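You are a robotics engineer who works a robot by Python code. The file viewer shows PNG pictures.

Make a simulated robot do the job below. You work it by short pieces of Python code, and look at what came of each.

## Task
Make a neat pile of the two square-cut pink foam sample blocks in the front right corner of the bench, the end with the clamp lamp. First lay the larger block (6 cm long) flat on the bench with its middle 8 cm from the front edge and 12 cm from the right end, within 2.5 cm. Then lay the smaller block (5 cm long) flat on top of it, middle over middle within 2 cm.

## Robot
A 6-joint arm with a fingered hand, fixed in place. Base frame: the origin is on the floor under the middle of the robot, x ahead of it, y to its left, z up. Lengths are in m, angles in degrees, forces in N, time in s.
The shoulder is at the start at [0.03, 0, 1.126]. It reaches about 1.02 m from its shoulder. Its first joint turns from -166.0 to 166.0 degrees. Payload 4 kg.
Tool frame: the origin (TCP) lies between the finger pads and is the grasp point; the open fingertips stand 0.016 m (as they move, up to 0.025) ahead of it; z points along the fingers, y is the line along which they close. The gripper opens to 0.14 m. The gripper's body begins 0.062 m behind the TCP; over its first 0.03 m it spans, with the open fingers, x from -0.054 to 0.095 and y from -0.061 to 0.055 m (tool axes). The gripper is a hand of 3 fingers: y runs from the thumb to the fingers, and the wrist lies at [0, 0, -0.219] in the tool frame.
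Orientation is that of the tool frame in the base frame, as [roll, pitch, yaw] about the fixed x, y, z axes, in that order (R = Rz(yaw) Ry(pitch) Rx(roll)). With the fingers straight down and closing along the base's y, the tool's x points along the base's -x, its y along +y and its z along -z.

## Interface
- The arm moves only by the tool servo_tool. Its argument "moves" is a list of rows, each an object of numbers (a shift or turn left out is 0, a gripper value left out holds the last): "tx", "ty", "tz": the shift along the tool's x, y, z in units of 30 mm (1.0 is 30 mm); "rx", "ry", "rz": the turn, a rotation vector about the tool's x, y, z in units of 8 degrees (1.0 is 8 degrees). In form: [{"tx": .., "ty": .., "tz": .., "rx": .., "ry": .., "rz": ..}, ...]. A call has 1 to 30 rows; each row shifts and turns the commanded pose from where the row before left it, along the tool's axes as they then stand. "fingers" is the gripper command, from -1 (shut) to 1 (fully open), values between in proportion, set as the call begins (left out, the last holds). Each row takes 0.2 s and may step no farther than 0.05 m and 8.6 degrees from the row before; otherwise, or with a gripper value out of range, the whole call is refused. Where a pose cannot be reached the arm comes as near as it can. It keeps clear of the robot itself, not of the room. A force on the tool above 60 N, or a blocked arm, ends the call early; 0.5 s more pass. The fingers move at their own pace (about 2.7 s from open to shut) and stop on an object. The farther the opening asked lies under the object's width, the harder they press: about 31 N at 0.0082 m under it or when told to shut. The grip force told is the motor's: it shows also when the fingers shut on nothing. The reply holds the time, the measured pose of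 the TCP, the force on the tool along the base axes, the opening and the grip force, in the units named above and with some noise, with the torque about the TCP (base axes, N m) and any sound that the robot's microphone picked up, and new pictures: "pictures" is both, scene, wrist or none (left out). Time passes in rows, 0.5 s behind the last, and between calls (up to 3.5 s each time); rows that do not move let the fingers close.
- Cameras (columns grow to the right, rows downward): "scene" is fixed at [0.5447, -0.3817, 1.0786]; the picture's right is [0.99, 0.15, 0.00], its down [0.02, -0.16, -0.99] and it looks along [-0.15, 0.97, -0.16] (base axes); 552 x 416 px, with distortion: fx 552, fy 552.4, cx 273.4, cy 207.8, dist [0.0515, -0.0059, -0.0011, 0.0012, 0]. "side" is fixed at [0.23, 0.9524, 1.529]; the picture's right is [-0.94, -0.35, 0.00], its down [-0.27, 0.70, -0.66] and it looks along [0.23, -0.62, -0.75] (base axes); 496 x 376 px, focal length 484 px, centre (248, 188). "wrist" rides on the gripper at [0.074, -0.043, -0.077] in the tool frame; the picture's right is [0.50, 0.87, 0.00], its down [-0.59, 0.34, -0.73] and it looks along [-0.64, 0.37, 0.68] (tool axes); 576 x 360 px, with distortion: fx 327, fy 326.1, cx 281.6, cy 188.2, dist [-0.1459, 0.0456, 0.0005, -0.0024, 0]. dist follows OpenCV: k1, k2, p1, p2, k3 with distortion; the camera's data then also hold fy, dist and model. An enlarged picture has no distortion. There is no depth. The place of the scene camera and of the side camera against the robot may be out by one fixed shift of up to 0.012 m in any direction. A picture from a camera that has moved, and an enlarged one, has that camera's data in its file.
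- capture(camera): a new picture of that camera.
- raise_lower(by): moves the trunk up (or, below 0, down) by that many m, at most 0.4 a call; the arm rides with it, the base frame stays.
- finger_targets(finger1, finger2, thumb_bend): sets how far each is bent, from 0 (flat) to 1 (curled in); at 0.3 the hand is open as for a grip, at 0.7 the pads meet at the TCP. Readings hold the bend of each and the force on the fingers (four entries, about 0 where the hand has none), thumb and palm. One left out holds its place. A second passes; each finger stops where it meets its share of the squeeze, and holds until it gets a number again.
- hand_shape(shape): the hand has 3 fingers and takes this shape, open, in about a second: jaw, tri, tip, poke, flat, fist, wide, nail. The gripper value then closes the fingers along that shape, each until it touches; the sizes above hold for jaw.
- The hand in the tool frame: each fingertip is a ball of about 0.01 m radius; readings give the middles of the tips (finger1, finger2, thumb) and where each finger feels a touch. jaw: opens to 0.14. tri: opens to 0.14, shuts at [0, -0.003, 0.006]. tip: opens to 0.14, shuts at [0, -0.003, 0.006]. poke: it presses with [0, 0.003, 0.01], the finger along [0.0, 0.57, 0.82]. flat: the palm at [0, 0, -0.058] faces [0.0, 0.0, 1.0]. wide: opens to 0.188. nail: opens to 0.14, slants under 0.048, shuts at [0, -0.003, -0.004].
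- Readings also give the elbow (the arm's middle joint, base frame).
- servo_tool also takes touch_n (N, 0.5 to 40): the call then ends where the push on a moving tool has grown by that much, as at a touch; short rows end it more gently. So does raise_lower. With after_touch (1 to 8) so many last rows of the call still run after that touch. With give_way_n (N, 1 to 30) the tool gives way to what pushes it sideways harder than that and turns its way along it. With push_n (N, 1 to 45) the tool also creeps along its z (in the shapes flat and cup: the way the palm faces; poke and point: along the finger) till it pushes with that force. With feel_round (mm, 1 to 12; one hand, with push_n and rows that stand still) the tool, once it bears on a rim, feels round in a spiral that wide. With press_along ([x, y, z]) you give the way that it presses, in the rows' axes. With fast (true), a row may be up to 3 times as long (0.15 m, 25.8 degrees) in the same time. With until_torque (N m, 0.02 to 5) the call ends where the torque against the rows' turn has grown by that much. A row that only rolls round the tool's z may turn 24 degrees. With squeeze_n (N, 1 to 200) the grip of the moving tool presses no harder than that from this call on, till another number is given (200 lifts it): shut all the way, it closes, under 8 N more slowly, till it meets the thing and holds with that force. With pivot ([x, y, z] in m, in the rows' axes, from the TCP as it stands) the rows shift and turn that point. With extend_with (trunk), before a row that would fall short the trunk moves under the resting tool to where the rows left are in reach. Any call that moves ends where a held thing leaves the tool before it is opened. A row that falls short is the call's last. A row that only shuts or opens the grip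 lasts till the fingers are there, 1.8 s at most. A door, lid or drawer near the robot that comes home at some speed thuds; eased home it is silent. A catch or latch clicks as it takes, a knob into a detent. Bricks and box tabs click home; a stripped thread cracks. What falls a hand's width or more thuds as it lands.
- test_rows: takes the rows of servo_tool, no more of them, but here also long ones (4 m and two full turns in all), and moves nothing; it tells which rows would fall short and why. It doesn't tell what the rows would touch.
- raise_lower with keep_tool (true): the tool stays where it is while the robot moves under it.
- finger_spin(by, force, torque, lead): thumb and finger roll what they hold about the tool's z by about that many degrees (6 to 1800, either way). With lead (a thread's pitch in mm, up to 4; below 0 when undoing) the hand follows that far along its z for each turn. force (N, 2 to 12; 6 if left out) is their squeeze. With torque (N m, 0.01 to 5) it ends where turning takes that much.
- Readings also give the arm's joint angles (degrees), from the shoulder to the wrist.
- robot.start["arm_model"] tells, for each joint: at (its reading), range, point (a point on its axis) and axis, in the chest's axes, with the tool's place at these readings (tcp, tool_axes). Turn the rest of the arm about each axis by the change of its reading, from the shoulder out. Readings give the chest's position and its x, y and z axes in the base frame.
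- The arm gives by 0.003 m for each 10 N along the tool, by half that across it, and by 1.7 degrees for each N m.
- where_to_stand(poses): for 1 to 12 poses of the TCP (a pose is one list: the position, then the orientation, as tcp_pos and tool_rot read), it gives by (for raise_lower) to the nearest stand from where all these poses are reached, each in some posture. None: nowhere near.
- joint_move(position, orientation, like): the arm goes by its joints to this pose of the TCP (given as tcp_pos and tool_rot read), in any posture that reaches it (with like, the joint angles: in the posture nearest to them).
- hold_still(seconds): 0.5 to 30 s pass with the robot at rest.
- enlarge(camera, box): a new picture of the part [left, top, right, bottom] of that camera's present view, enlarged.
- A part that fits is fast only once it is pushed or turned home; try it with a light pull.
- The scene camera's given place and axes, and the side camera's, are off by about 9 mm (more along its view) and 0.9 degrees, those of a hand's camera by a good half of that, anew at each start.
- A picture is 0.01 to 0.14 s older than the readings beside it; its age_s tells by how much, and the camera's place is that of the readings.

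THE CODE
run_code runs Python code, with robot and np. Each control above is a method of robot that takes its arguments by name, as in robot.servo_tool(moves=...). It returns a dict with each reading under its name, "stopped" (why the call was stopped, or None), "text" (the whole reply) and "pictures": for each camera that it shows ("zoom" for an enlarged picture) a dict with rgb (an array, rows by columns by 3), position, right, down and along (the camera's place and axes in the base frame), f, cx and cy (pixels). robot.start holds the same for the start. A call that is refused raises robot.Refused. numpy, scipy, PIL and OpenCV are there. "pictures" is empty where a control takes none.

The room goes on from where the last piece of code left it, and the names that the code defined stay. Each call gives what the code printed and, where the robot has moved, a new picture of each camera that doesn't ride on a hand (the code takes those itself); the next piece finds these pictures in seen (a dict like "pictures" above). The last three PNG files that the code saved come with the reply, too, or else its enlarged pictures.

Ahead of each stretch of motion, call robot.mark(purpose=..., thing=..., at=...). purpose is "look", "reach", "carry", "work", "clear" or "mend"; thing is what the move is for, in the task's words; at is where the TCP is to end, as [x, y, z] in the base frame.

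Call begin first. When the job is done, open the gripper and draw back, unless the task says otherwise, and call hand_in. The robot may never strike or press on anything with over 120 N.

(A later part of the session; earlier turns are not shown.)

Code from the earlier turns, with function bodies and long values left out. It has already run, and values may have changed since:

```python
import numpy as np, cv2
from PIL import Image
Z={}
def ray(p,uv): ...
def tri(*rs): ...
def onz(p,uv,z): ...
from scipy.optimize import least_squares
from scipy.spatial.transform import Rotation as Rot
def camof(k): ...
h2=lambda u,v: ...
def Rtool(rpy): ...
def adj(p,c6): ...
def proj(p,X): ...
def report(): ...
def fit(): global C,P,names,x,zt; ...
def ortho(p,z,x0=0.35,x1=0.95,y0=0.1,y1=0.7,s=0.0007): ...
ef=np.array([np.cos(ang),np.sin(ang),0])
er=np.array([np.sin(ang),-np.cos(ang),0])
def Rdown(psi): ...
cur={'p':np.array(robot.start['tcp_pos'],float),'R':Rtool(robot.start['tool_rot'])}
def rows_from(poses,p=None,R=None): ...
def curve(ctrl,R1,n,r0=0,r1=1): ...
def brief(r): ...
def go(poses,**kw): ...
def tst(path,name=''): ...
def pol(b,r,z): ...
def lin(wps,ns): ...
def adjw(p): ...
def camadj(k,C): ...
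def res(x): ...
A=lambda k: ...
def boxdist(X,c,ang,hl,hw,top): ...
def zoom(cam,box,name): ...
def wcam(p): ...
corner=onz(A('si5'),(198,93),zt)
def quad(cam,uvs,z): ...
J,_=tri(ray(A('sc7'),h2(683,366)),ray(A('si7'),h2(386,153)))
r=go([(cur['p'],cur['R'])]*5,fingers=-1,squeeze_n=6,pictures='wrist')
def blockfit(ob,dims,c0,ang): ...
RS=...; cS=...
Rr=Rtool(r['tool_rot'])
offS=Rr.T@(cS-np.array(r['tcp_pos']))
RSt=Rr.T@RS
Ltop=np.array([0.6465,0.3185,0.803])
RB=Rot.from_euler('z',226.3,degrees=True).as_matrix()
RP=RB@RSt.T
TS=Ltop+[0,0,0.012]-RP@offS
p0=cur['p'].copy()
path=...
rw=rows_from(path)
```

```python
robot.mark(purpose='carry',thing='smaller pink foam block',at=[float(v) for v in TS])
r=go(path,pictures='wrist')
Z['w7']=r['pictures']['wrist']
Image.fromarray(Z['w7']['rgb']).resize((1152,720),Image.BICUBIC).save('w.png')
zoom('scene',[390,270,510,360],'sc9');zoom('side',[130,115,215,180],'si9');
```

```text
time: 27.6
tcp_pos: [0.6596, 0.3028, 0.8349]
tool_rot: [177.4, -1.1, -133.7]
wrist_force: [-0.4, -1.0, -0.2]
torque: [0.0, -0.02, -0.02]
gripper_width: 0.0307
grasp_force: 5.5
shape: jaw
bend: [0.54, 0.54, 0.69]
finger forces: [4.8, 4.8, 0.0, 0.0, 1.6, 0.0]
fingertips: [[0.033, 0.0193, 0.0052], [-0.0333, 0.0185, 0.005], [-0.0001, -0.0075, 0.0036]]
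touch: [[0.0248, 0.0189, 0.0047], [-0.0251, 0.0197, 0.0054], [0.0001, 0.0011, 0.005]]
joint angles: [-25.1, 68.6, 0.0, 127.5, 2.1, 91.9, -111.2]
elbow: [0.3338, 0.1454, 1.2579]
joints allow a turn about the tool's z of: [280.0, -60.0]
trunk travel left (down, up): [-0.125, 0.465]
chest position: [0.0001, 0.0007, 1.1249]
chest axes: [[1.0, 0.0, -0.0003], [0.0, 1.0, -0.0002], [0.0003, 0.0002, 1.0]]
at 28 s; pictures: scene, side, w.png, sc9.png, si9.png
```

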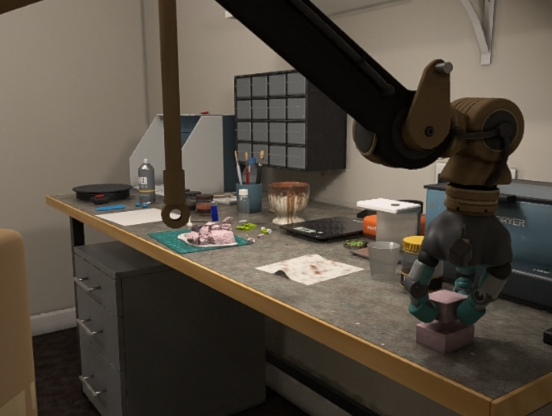

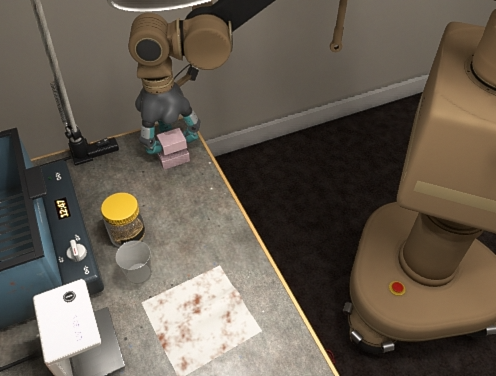

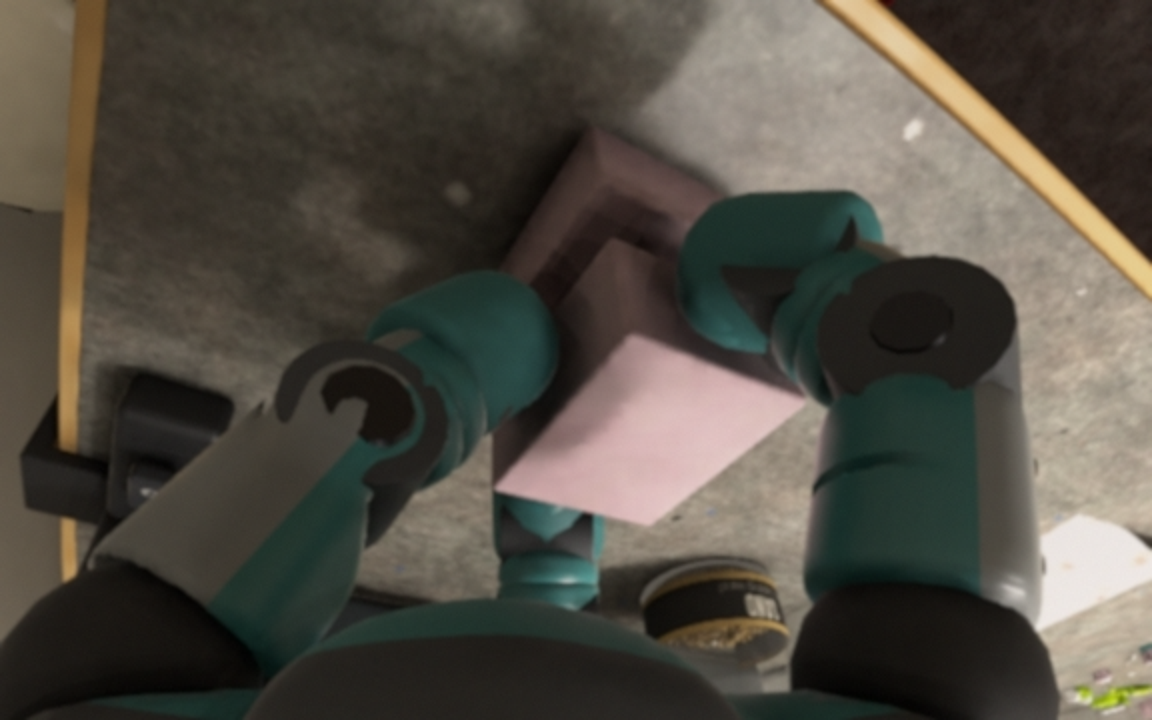

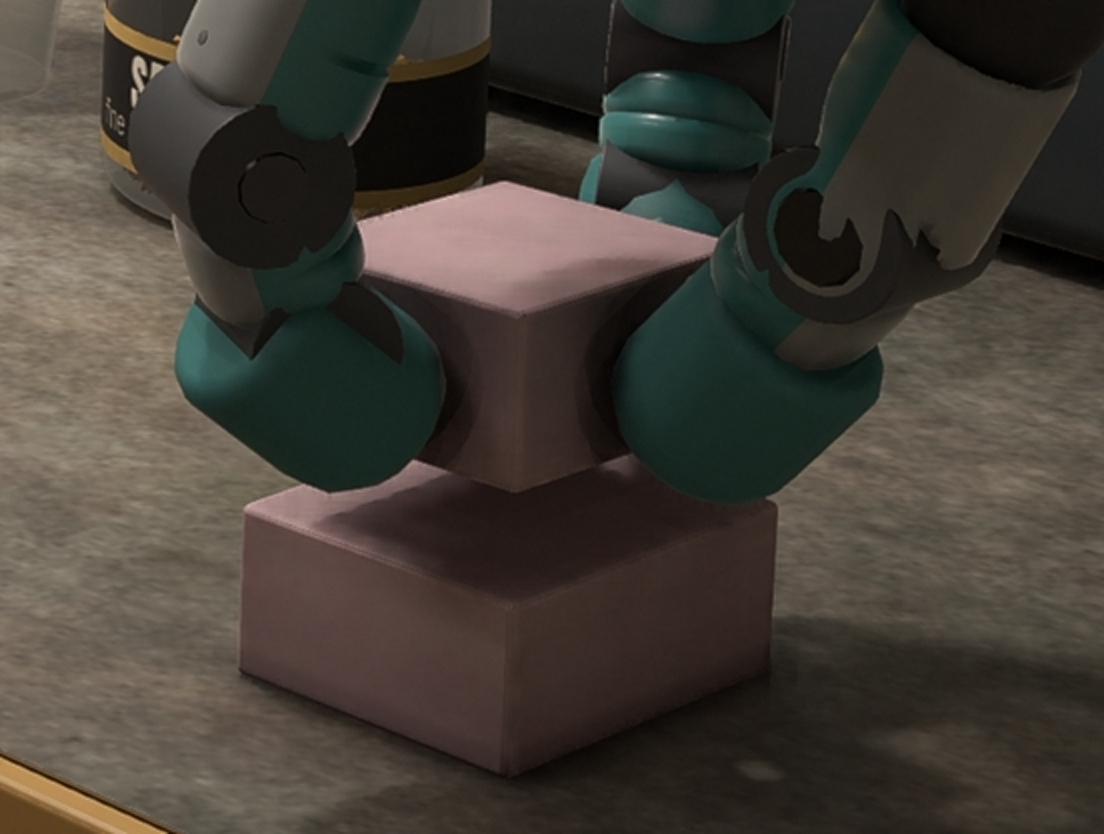

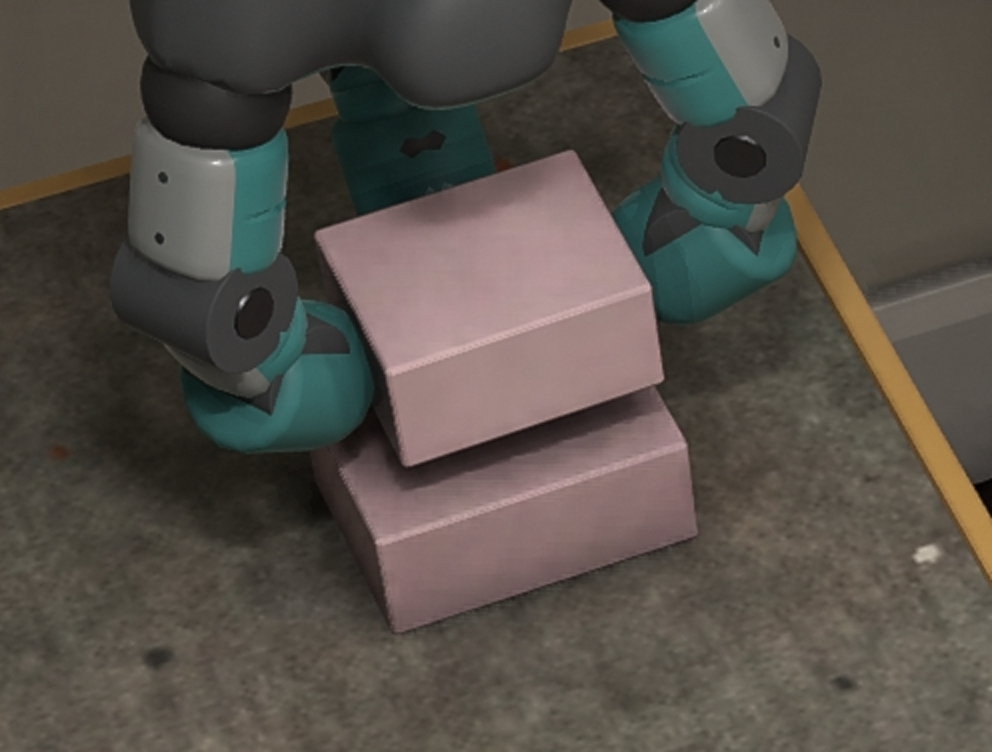

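```python
c1,R1=blockfit([('sc9','t1',(521,315)),('sc9','b1',(516,492)),('sc9','t3',(503,181)),('si9','t1',(573,150)),('si9','t2',(650,287)),('si9','t3',(393,375)),('si9','t0',(315,234)),('si9','b2',(663,381)),('si9','b3',(406,467))],[0.049,0.039,0.024],[0.646,0.318,0.827],226.3)
c2,R2=blockfit([('sc9','t1',(511,605)),('sc9','b1',(507,777)),('sc9','t2',(245,509)),('sc9','b2',(240,671)),('sc9','t0',(777,503)),('sc9','b0',(769,668)),('si9','t2',(686,442)),('si9','b2',(696,534)),('si9','t3',(380,541)),('si9','b3',(397,633))],[0.059,0.044,0.024],[0.646,0.318,0.791],226.3)
print(c1-c2,np.degrees(Rot.from_matrix(R2@R1.T).as_rotvec()),(c2-corner)@er,(c2-corner)@ef)
```

```text
centre [0.6446 0.3166 0.8293] euler [   1.5587   -0.8335 -133.2046] shift [0. 0. 0.] res [ 0.2  0.3 -0.3 -0.1 -1.4  0.6 -0.5 -0.1  0.1  0.1 -2.  -0.6  0.2 -0.8
  0.   0.1  0.4  0.2  0.   0.   0. ]
centre [0.6465 0.3184 0.7915] euler [   0.543    -0.0673 -133.5471] shift [-0. -0. -0.] res [ 0.8  0.1 -0.7  0.2 -0.2 -0.5 -0.4  0.8  0.2 -0.1  0.1 -0.4  0.2  0.1
  0.7 -0.5 -0.5  0.5 -0.6 -0.2 -0.  -0.  -0. ]
[-0.0019 -0.0018  0.0378] [ 1.2544  0.2121 -0.3504] 0.08125621299197336 0.12205668222494416
at 28 s; pictures: none, as the robot has not moved
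```

```python
cur['p'],cur['R']=np.array(r['tcp_pos']),Rtool(r['tool_rot'])
p0=cur['p'].copy();R0_=cur['R'].copy()
rv=Rot.from_matrix(R2@R1.T).as_rotvec()*0.8
dxy=np.array([0.0018,0.0014,0])
path=[(p0+dxy*min(1,k/2)+[0,0,-dz],Rot.from_rotvec(rv*min(1,k/2)).as_matrix()@R0_) for k,dz in enumerate([0.004,0.008,0.011,0.013,0.0145,0.016,0.0175,0.019],1)]
r=go(path,touch_n=1.5,pictures='wrist')
zoom('scene',[390,270,510,360],'sc9');zoom('side',[130,115,215,180],'si9');
```

```text
time: 29.4
tcp_pos: [0.6606, 0.3042, 0.8212]
tool_rot: [176.3, -0.3, -133.8]
wrist_force: [0.2, -0.4, 1.1]
torque: [0.0, 0.02, -0.03]
gripper_width: 0.0306
grasp_force: 6.0
shape: jaw
bend: [0.54, 0.55, 0.69]
finger forces: [5.3, 5.4, 0.0, 0.0, 1.3, 0.1]
fingertips: [[0.033, 0.0193, 0.0052], [-0.0333, 0.0185, 0.005], [-0.0006, -0.0088, 0.0044]]
touch: [[0.0247, 0.0191, 0.005], [-0.0254, 0.0188, 0.0048], [-0.0003, 0.0009, 0.005]]
joint angles: [-24.7, 70.3, 0.0, 128.2, 3.3, 91.6, -111.6]
elbow: [0.341, 0.1402, 1.247]
joints allow a turn about the tool's z of: [280.0, -60.0]
trunk travel left (down, up): [-0.125, 0.465]
chest position: [0.0001, 0.0007, 1.1249]
chest axes: [[1.0, 0.0, -0.0003], [0.0, 1.0, -0.0002], [0.0003, 0.0002, 1.0]]
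stopped in row 7: the force on the tool changed by as much as was asked; the commanded pose now lies on the row's line, as far along as the tool got
at 29 s; pictures: scene, side, sc9.png, si9.png
```

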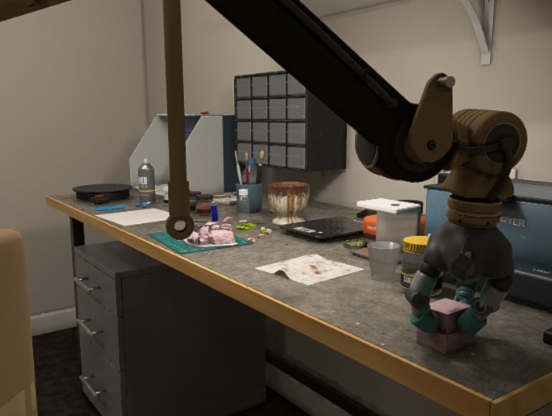

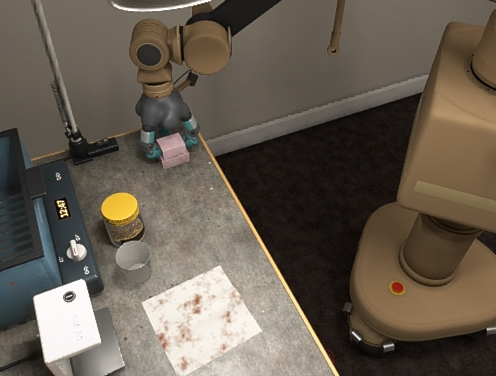

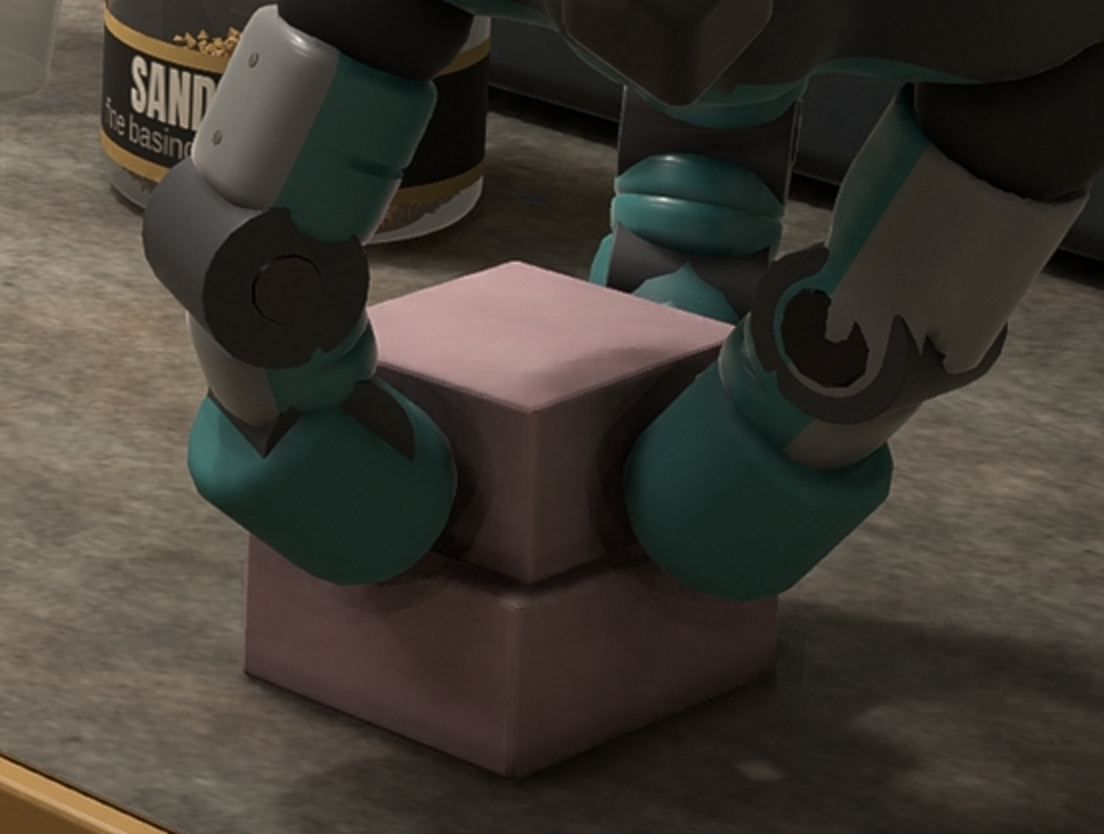

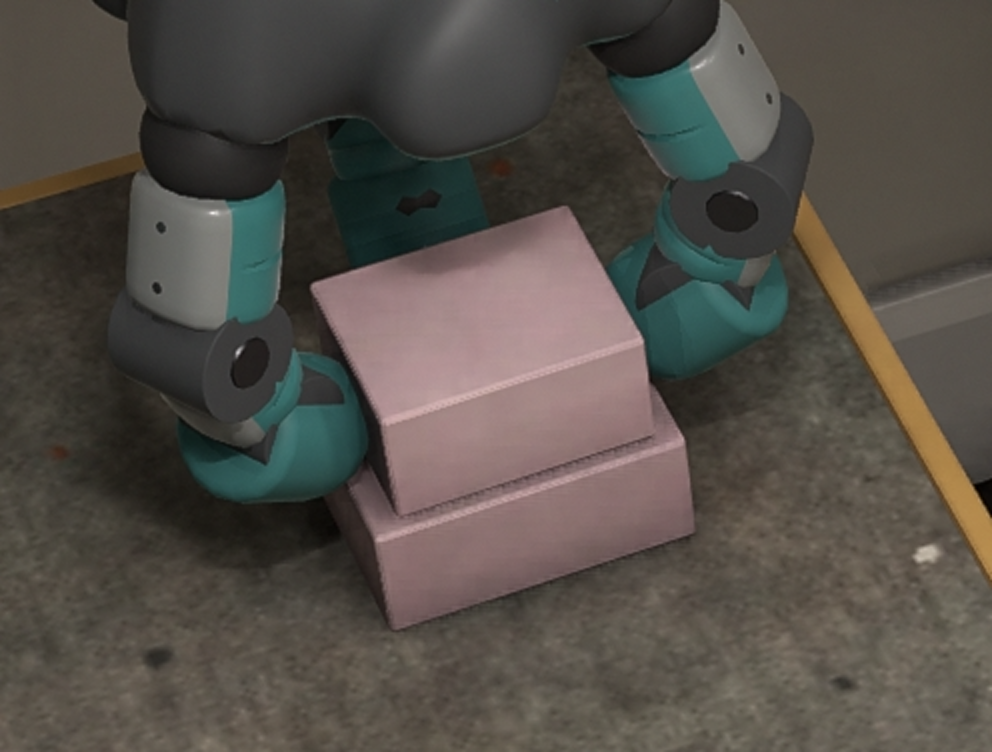

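```python
p0=cur['p'].copy()
END=np.array([0.53,0.22,0.92])
robot.mark(purpose='clear',thing='smaller pink foam block',at=[float(v) for v in END])
r=go([(p0,cur['R'])]*4,fingers=0.2)
if r['gripper_width']>0.075 and min(abs(r['fingertips'][0][0]),abs(r['fingertips'][1][0]))>0.04 and r['fingertips'][2][1]<-0.03:
    cur['p'],cur['R']=np.array(r['tcp_pos']),Rtool(r['tool_rot'])
    path=curve([p0+[0,0,0.07],p0+[0,0,0.10],[0.60,0.265,0.92],END],Rdown(226.2),12,0.2,0.9)
    print(np.array([q for q,_ in path]));t=tst(path)
    if 'every row' in t['text']:
        r=go(path,fingers=1,pictures='wrist')
zoom('scene',[390,270,510,360],'sc9');zoom('side',[130,115,215,180],'si9');
```

```text
time: 33.0
tcp_pos: [0.6606, 0.3042, 0.8212]
tool_rot: [176.3, -0.3, -133.8]
wrist_force: [-0.1, -0.3, -0.3]
mean force: [0.02, -0.13, 0.08]
torque: [-0.02, -0.03, 0.0]
gripper_width: 0.0844
grasp_force: 0.0
shape: jaw
bend: [0.46, 0.46, 0.46]
finger forces: [0.1, 0.1, 0.0, 0.0, 0.1, 0.0]
fingertips: [[0.0462, 0.0262, 0.0051], [-0.0464, 0.0264, 0.0048], [0.0005, -0.0523, 0.0055]]
joint angles: [-24.7, 70.3, 0.0, 128.2, 3.3, 91.6, -111.6]
elbow: [0.341, 0.1402, 1.247]
joints allow a turn about the tool's z of: [280.0, -60.0]
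trunk travel left (down, up): [-0.125, 0.465]
chest position: [0.0002, 0.0007, 1.1249]
chest axes: [[1.0, 0.0, -0.0003], [0.0, 1.0, -0.0002], [0.0003, 0.0002, 1.0]]
[[0.6606 0.3042 0.8292]
 [0.6605 0.3041 0.8431]
 [0.6595 0.3035 0.8616]
 [0.6555 0.3009 0.883 ]
 [0.6435 0.2932 0.9024]
 [0.6241 0.2806 0.913 ]
 [0.603  0.267  0.9175]
 [0.5825 0.2538 0.9193]
 [0.564  0.2419 0.9199]
 [0.5484 0.2318 0.92  ]
 [0.5367 0.2243 0.92  ]
 [0.53   0.22   0.92  ]]
 every row is in reach
time: 35.8
tcp_pos: [0.5288, 0.2215, 0.9201]
tool_rot: [-179.9, -0.2, -133.8]
wrist_force: [1.2, -0.5, 0.2]
torque: [0.0, 0.02, 0.01]
gripper_width: 0.1399
grasp_force: 0.1
shape: jaw
bend: [0.3, 0.3, 0.3]
finger forces: [0.0, 0.0, 0.0, 0.1, 0.0, 0.0]
fingertips: [[0.0679, 0.0399, 0.0061], [-0.0687, 0.0405, 0.006], [0.0001, -0.0805, 0.0056]]
joint angles: [-23.9, 40.5, 0.0, 141.3, -0.2, 90.2, -112.3]
elbow: [0.2481, 0.0989, 1.4026]
joints allow a turn about the tool's z of: [280.0, -60.0]
trunk travel left (down, up): [-0.125, 0.465]
chest position: [0.0, 0.0006, 1.1249]
chest axes: [[1.0, 0.0, -0.0002], [0.0, 1.0, -0.0001], [0.0002, 0.0001, 1.0]]
at 36 s; pictures: scene, side, sc9.png, si9.png
```

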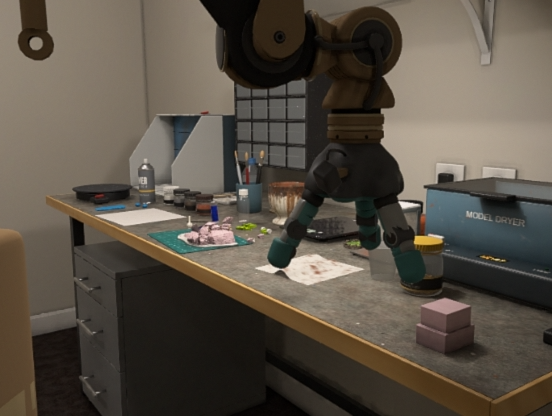

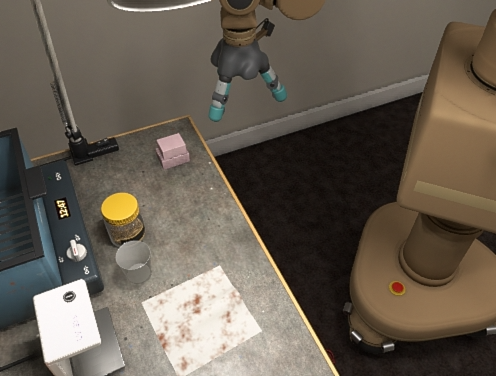

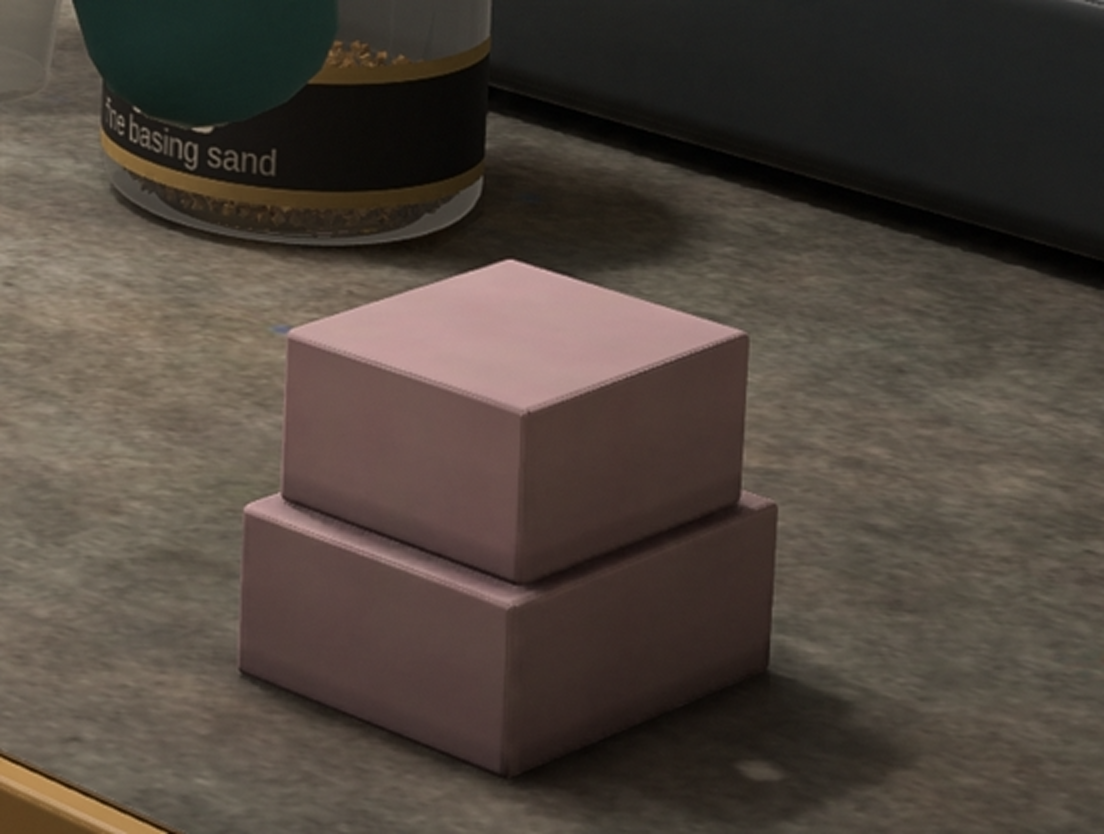

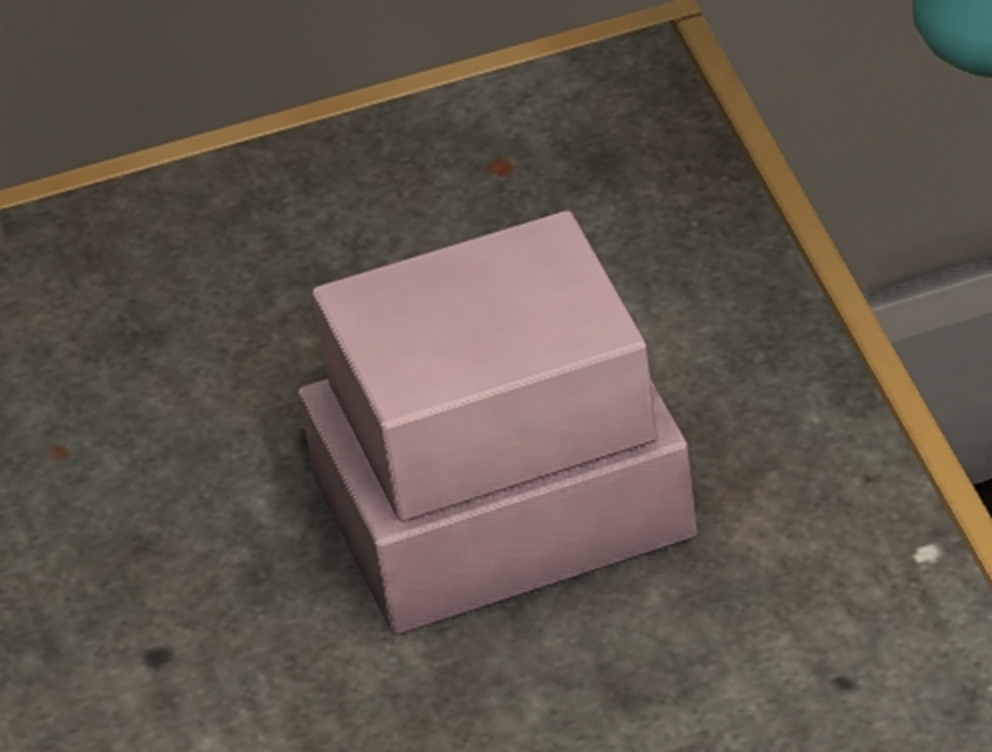

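```python
c1,R1=blockfit([('sc9','t1',(525,412)),('sc9','b1',(520,585)),('sc9','t3',(510,259)),('sc9','t2',(288,331)),('sc9','t0',(749,333)),('si9','t1',(570,210)),('si9','t2',(645,344)),('si9','t3',(385,424)),('si9','t0',(313,290)),('si9','b2',(656,440)),('si9','b3',(401,520))],[0.049,0.039,0.024],[0.646,0.318,0.815],226.3)
c2,R2=blockfit([('sc9','t1',(511,607)),('sc9','b1',(507,777)),('sc9','t2',(245,508)),('sc9','b2',(240,671)),('sc9','t0',(777,503)),('sc9','b0',(769,668)),('si9','t2',(686,442)),('si9','b2',(696,534)),('si9','t3',(380,541)),('si9','b3',(397,633)),('si9','t0',(299,389))],[0.059,0.044,0.024],[0.646,0.318,0.791],226.3)
print('small-large',c1-c2,'from front',(c2-corner)@er,'from right end',(c2-corner)@ef)
a=robot.start['pictures']['side']['rgb'];b=seen['side']['rgb']
Image.fromarray(np.hstack([a,b,cv2.absdiff(a,b)])).save('diff.png')
```

```text
centre [0.6462 0.3186 0.8165] euler [   0.0024    0.2241 -133.6569] shift [-0.  0.  0.] res [ 0.6  0.3 -0.9  0.  -0.5  0.  -0.3  0.4 -0.6  0.1 -0.6 -0.1 -0.5 -0.2
 -0.7  0.6  0.1 -1.2 -0.1 -0.6 -0.3  0.1 -0.   0.   0. ]
centre [0.6465 0.3186 0.7914] euler [   0.2227   -0.0074 -133.38  ] shift [0. 0. 0.] res [ 1.3 -0.4 -0.6  0.6  0.  -0.2 -0.5  0.4  0.   0.  -0.4 -0.4 -0.   0.1
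  0.6 -0.2 -0.6  0.7 -0.7  0.2  0.4 -1.   0.   0.   0. ]
small-large [-0.0003 -0.      0.025 ] from front 0.08140894420760357 from right end 0.12221438843973181
at 36 s; pictures: diff.png
```

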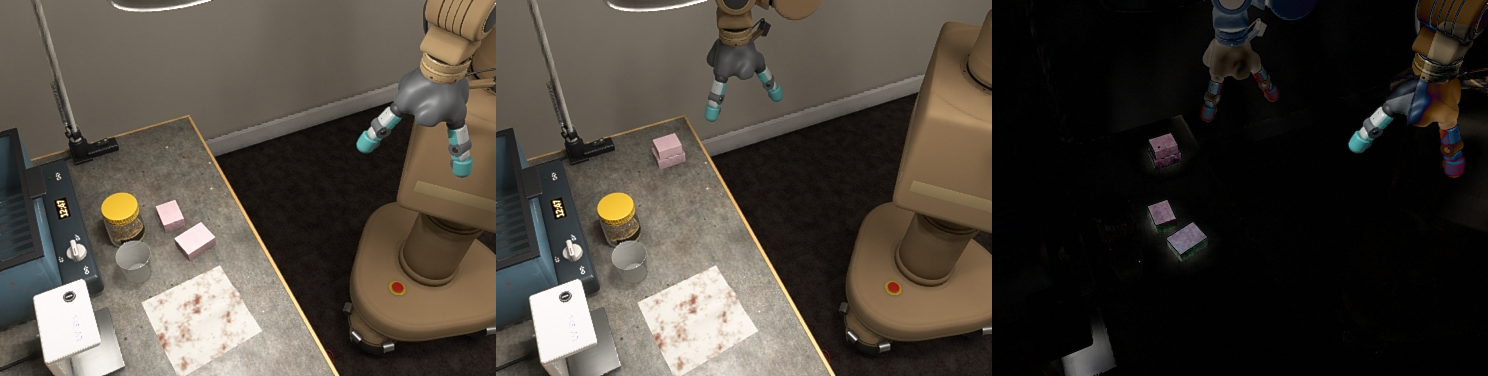

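Request:
hand_in()

```text
Handed in.
```

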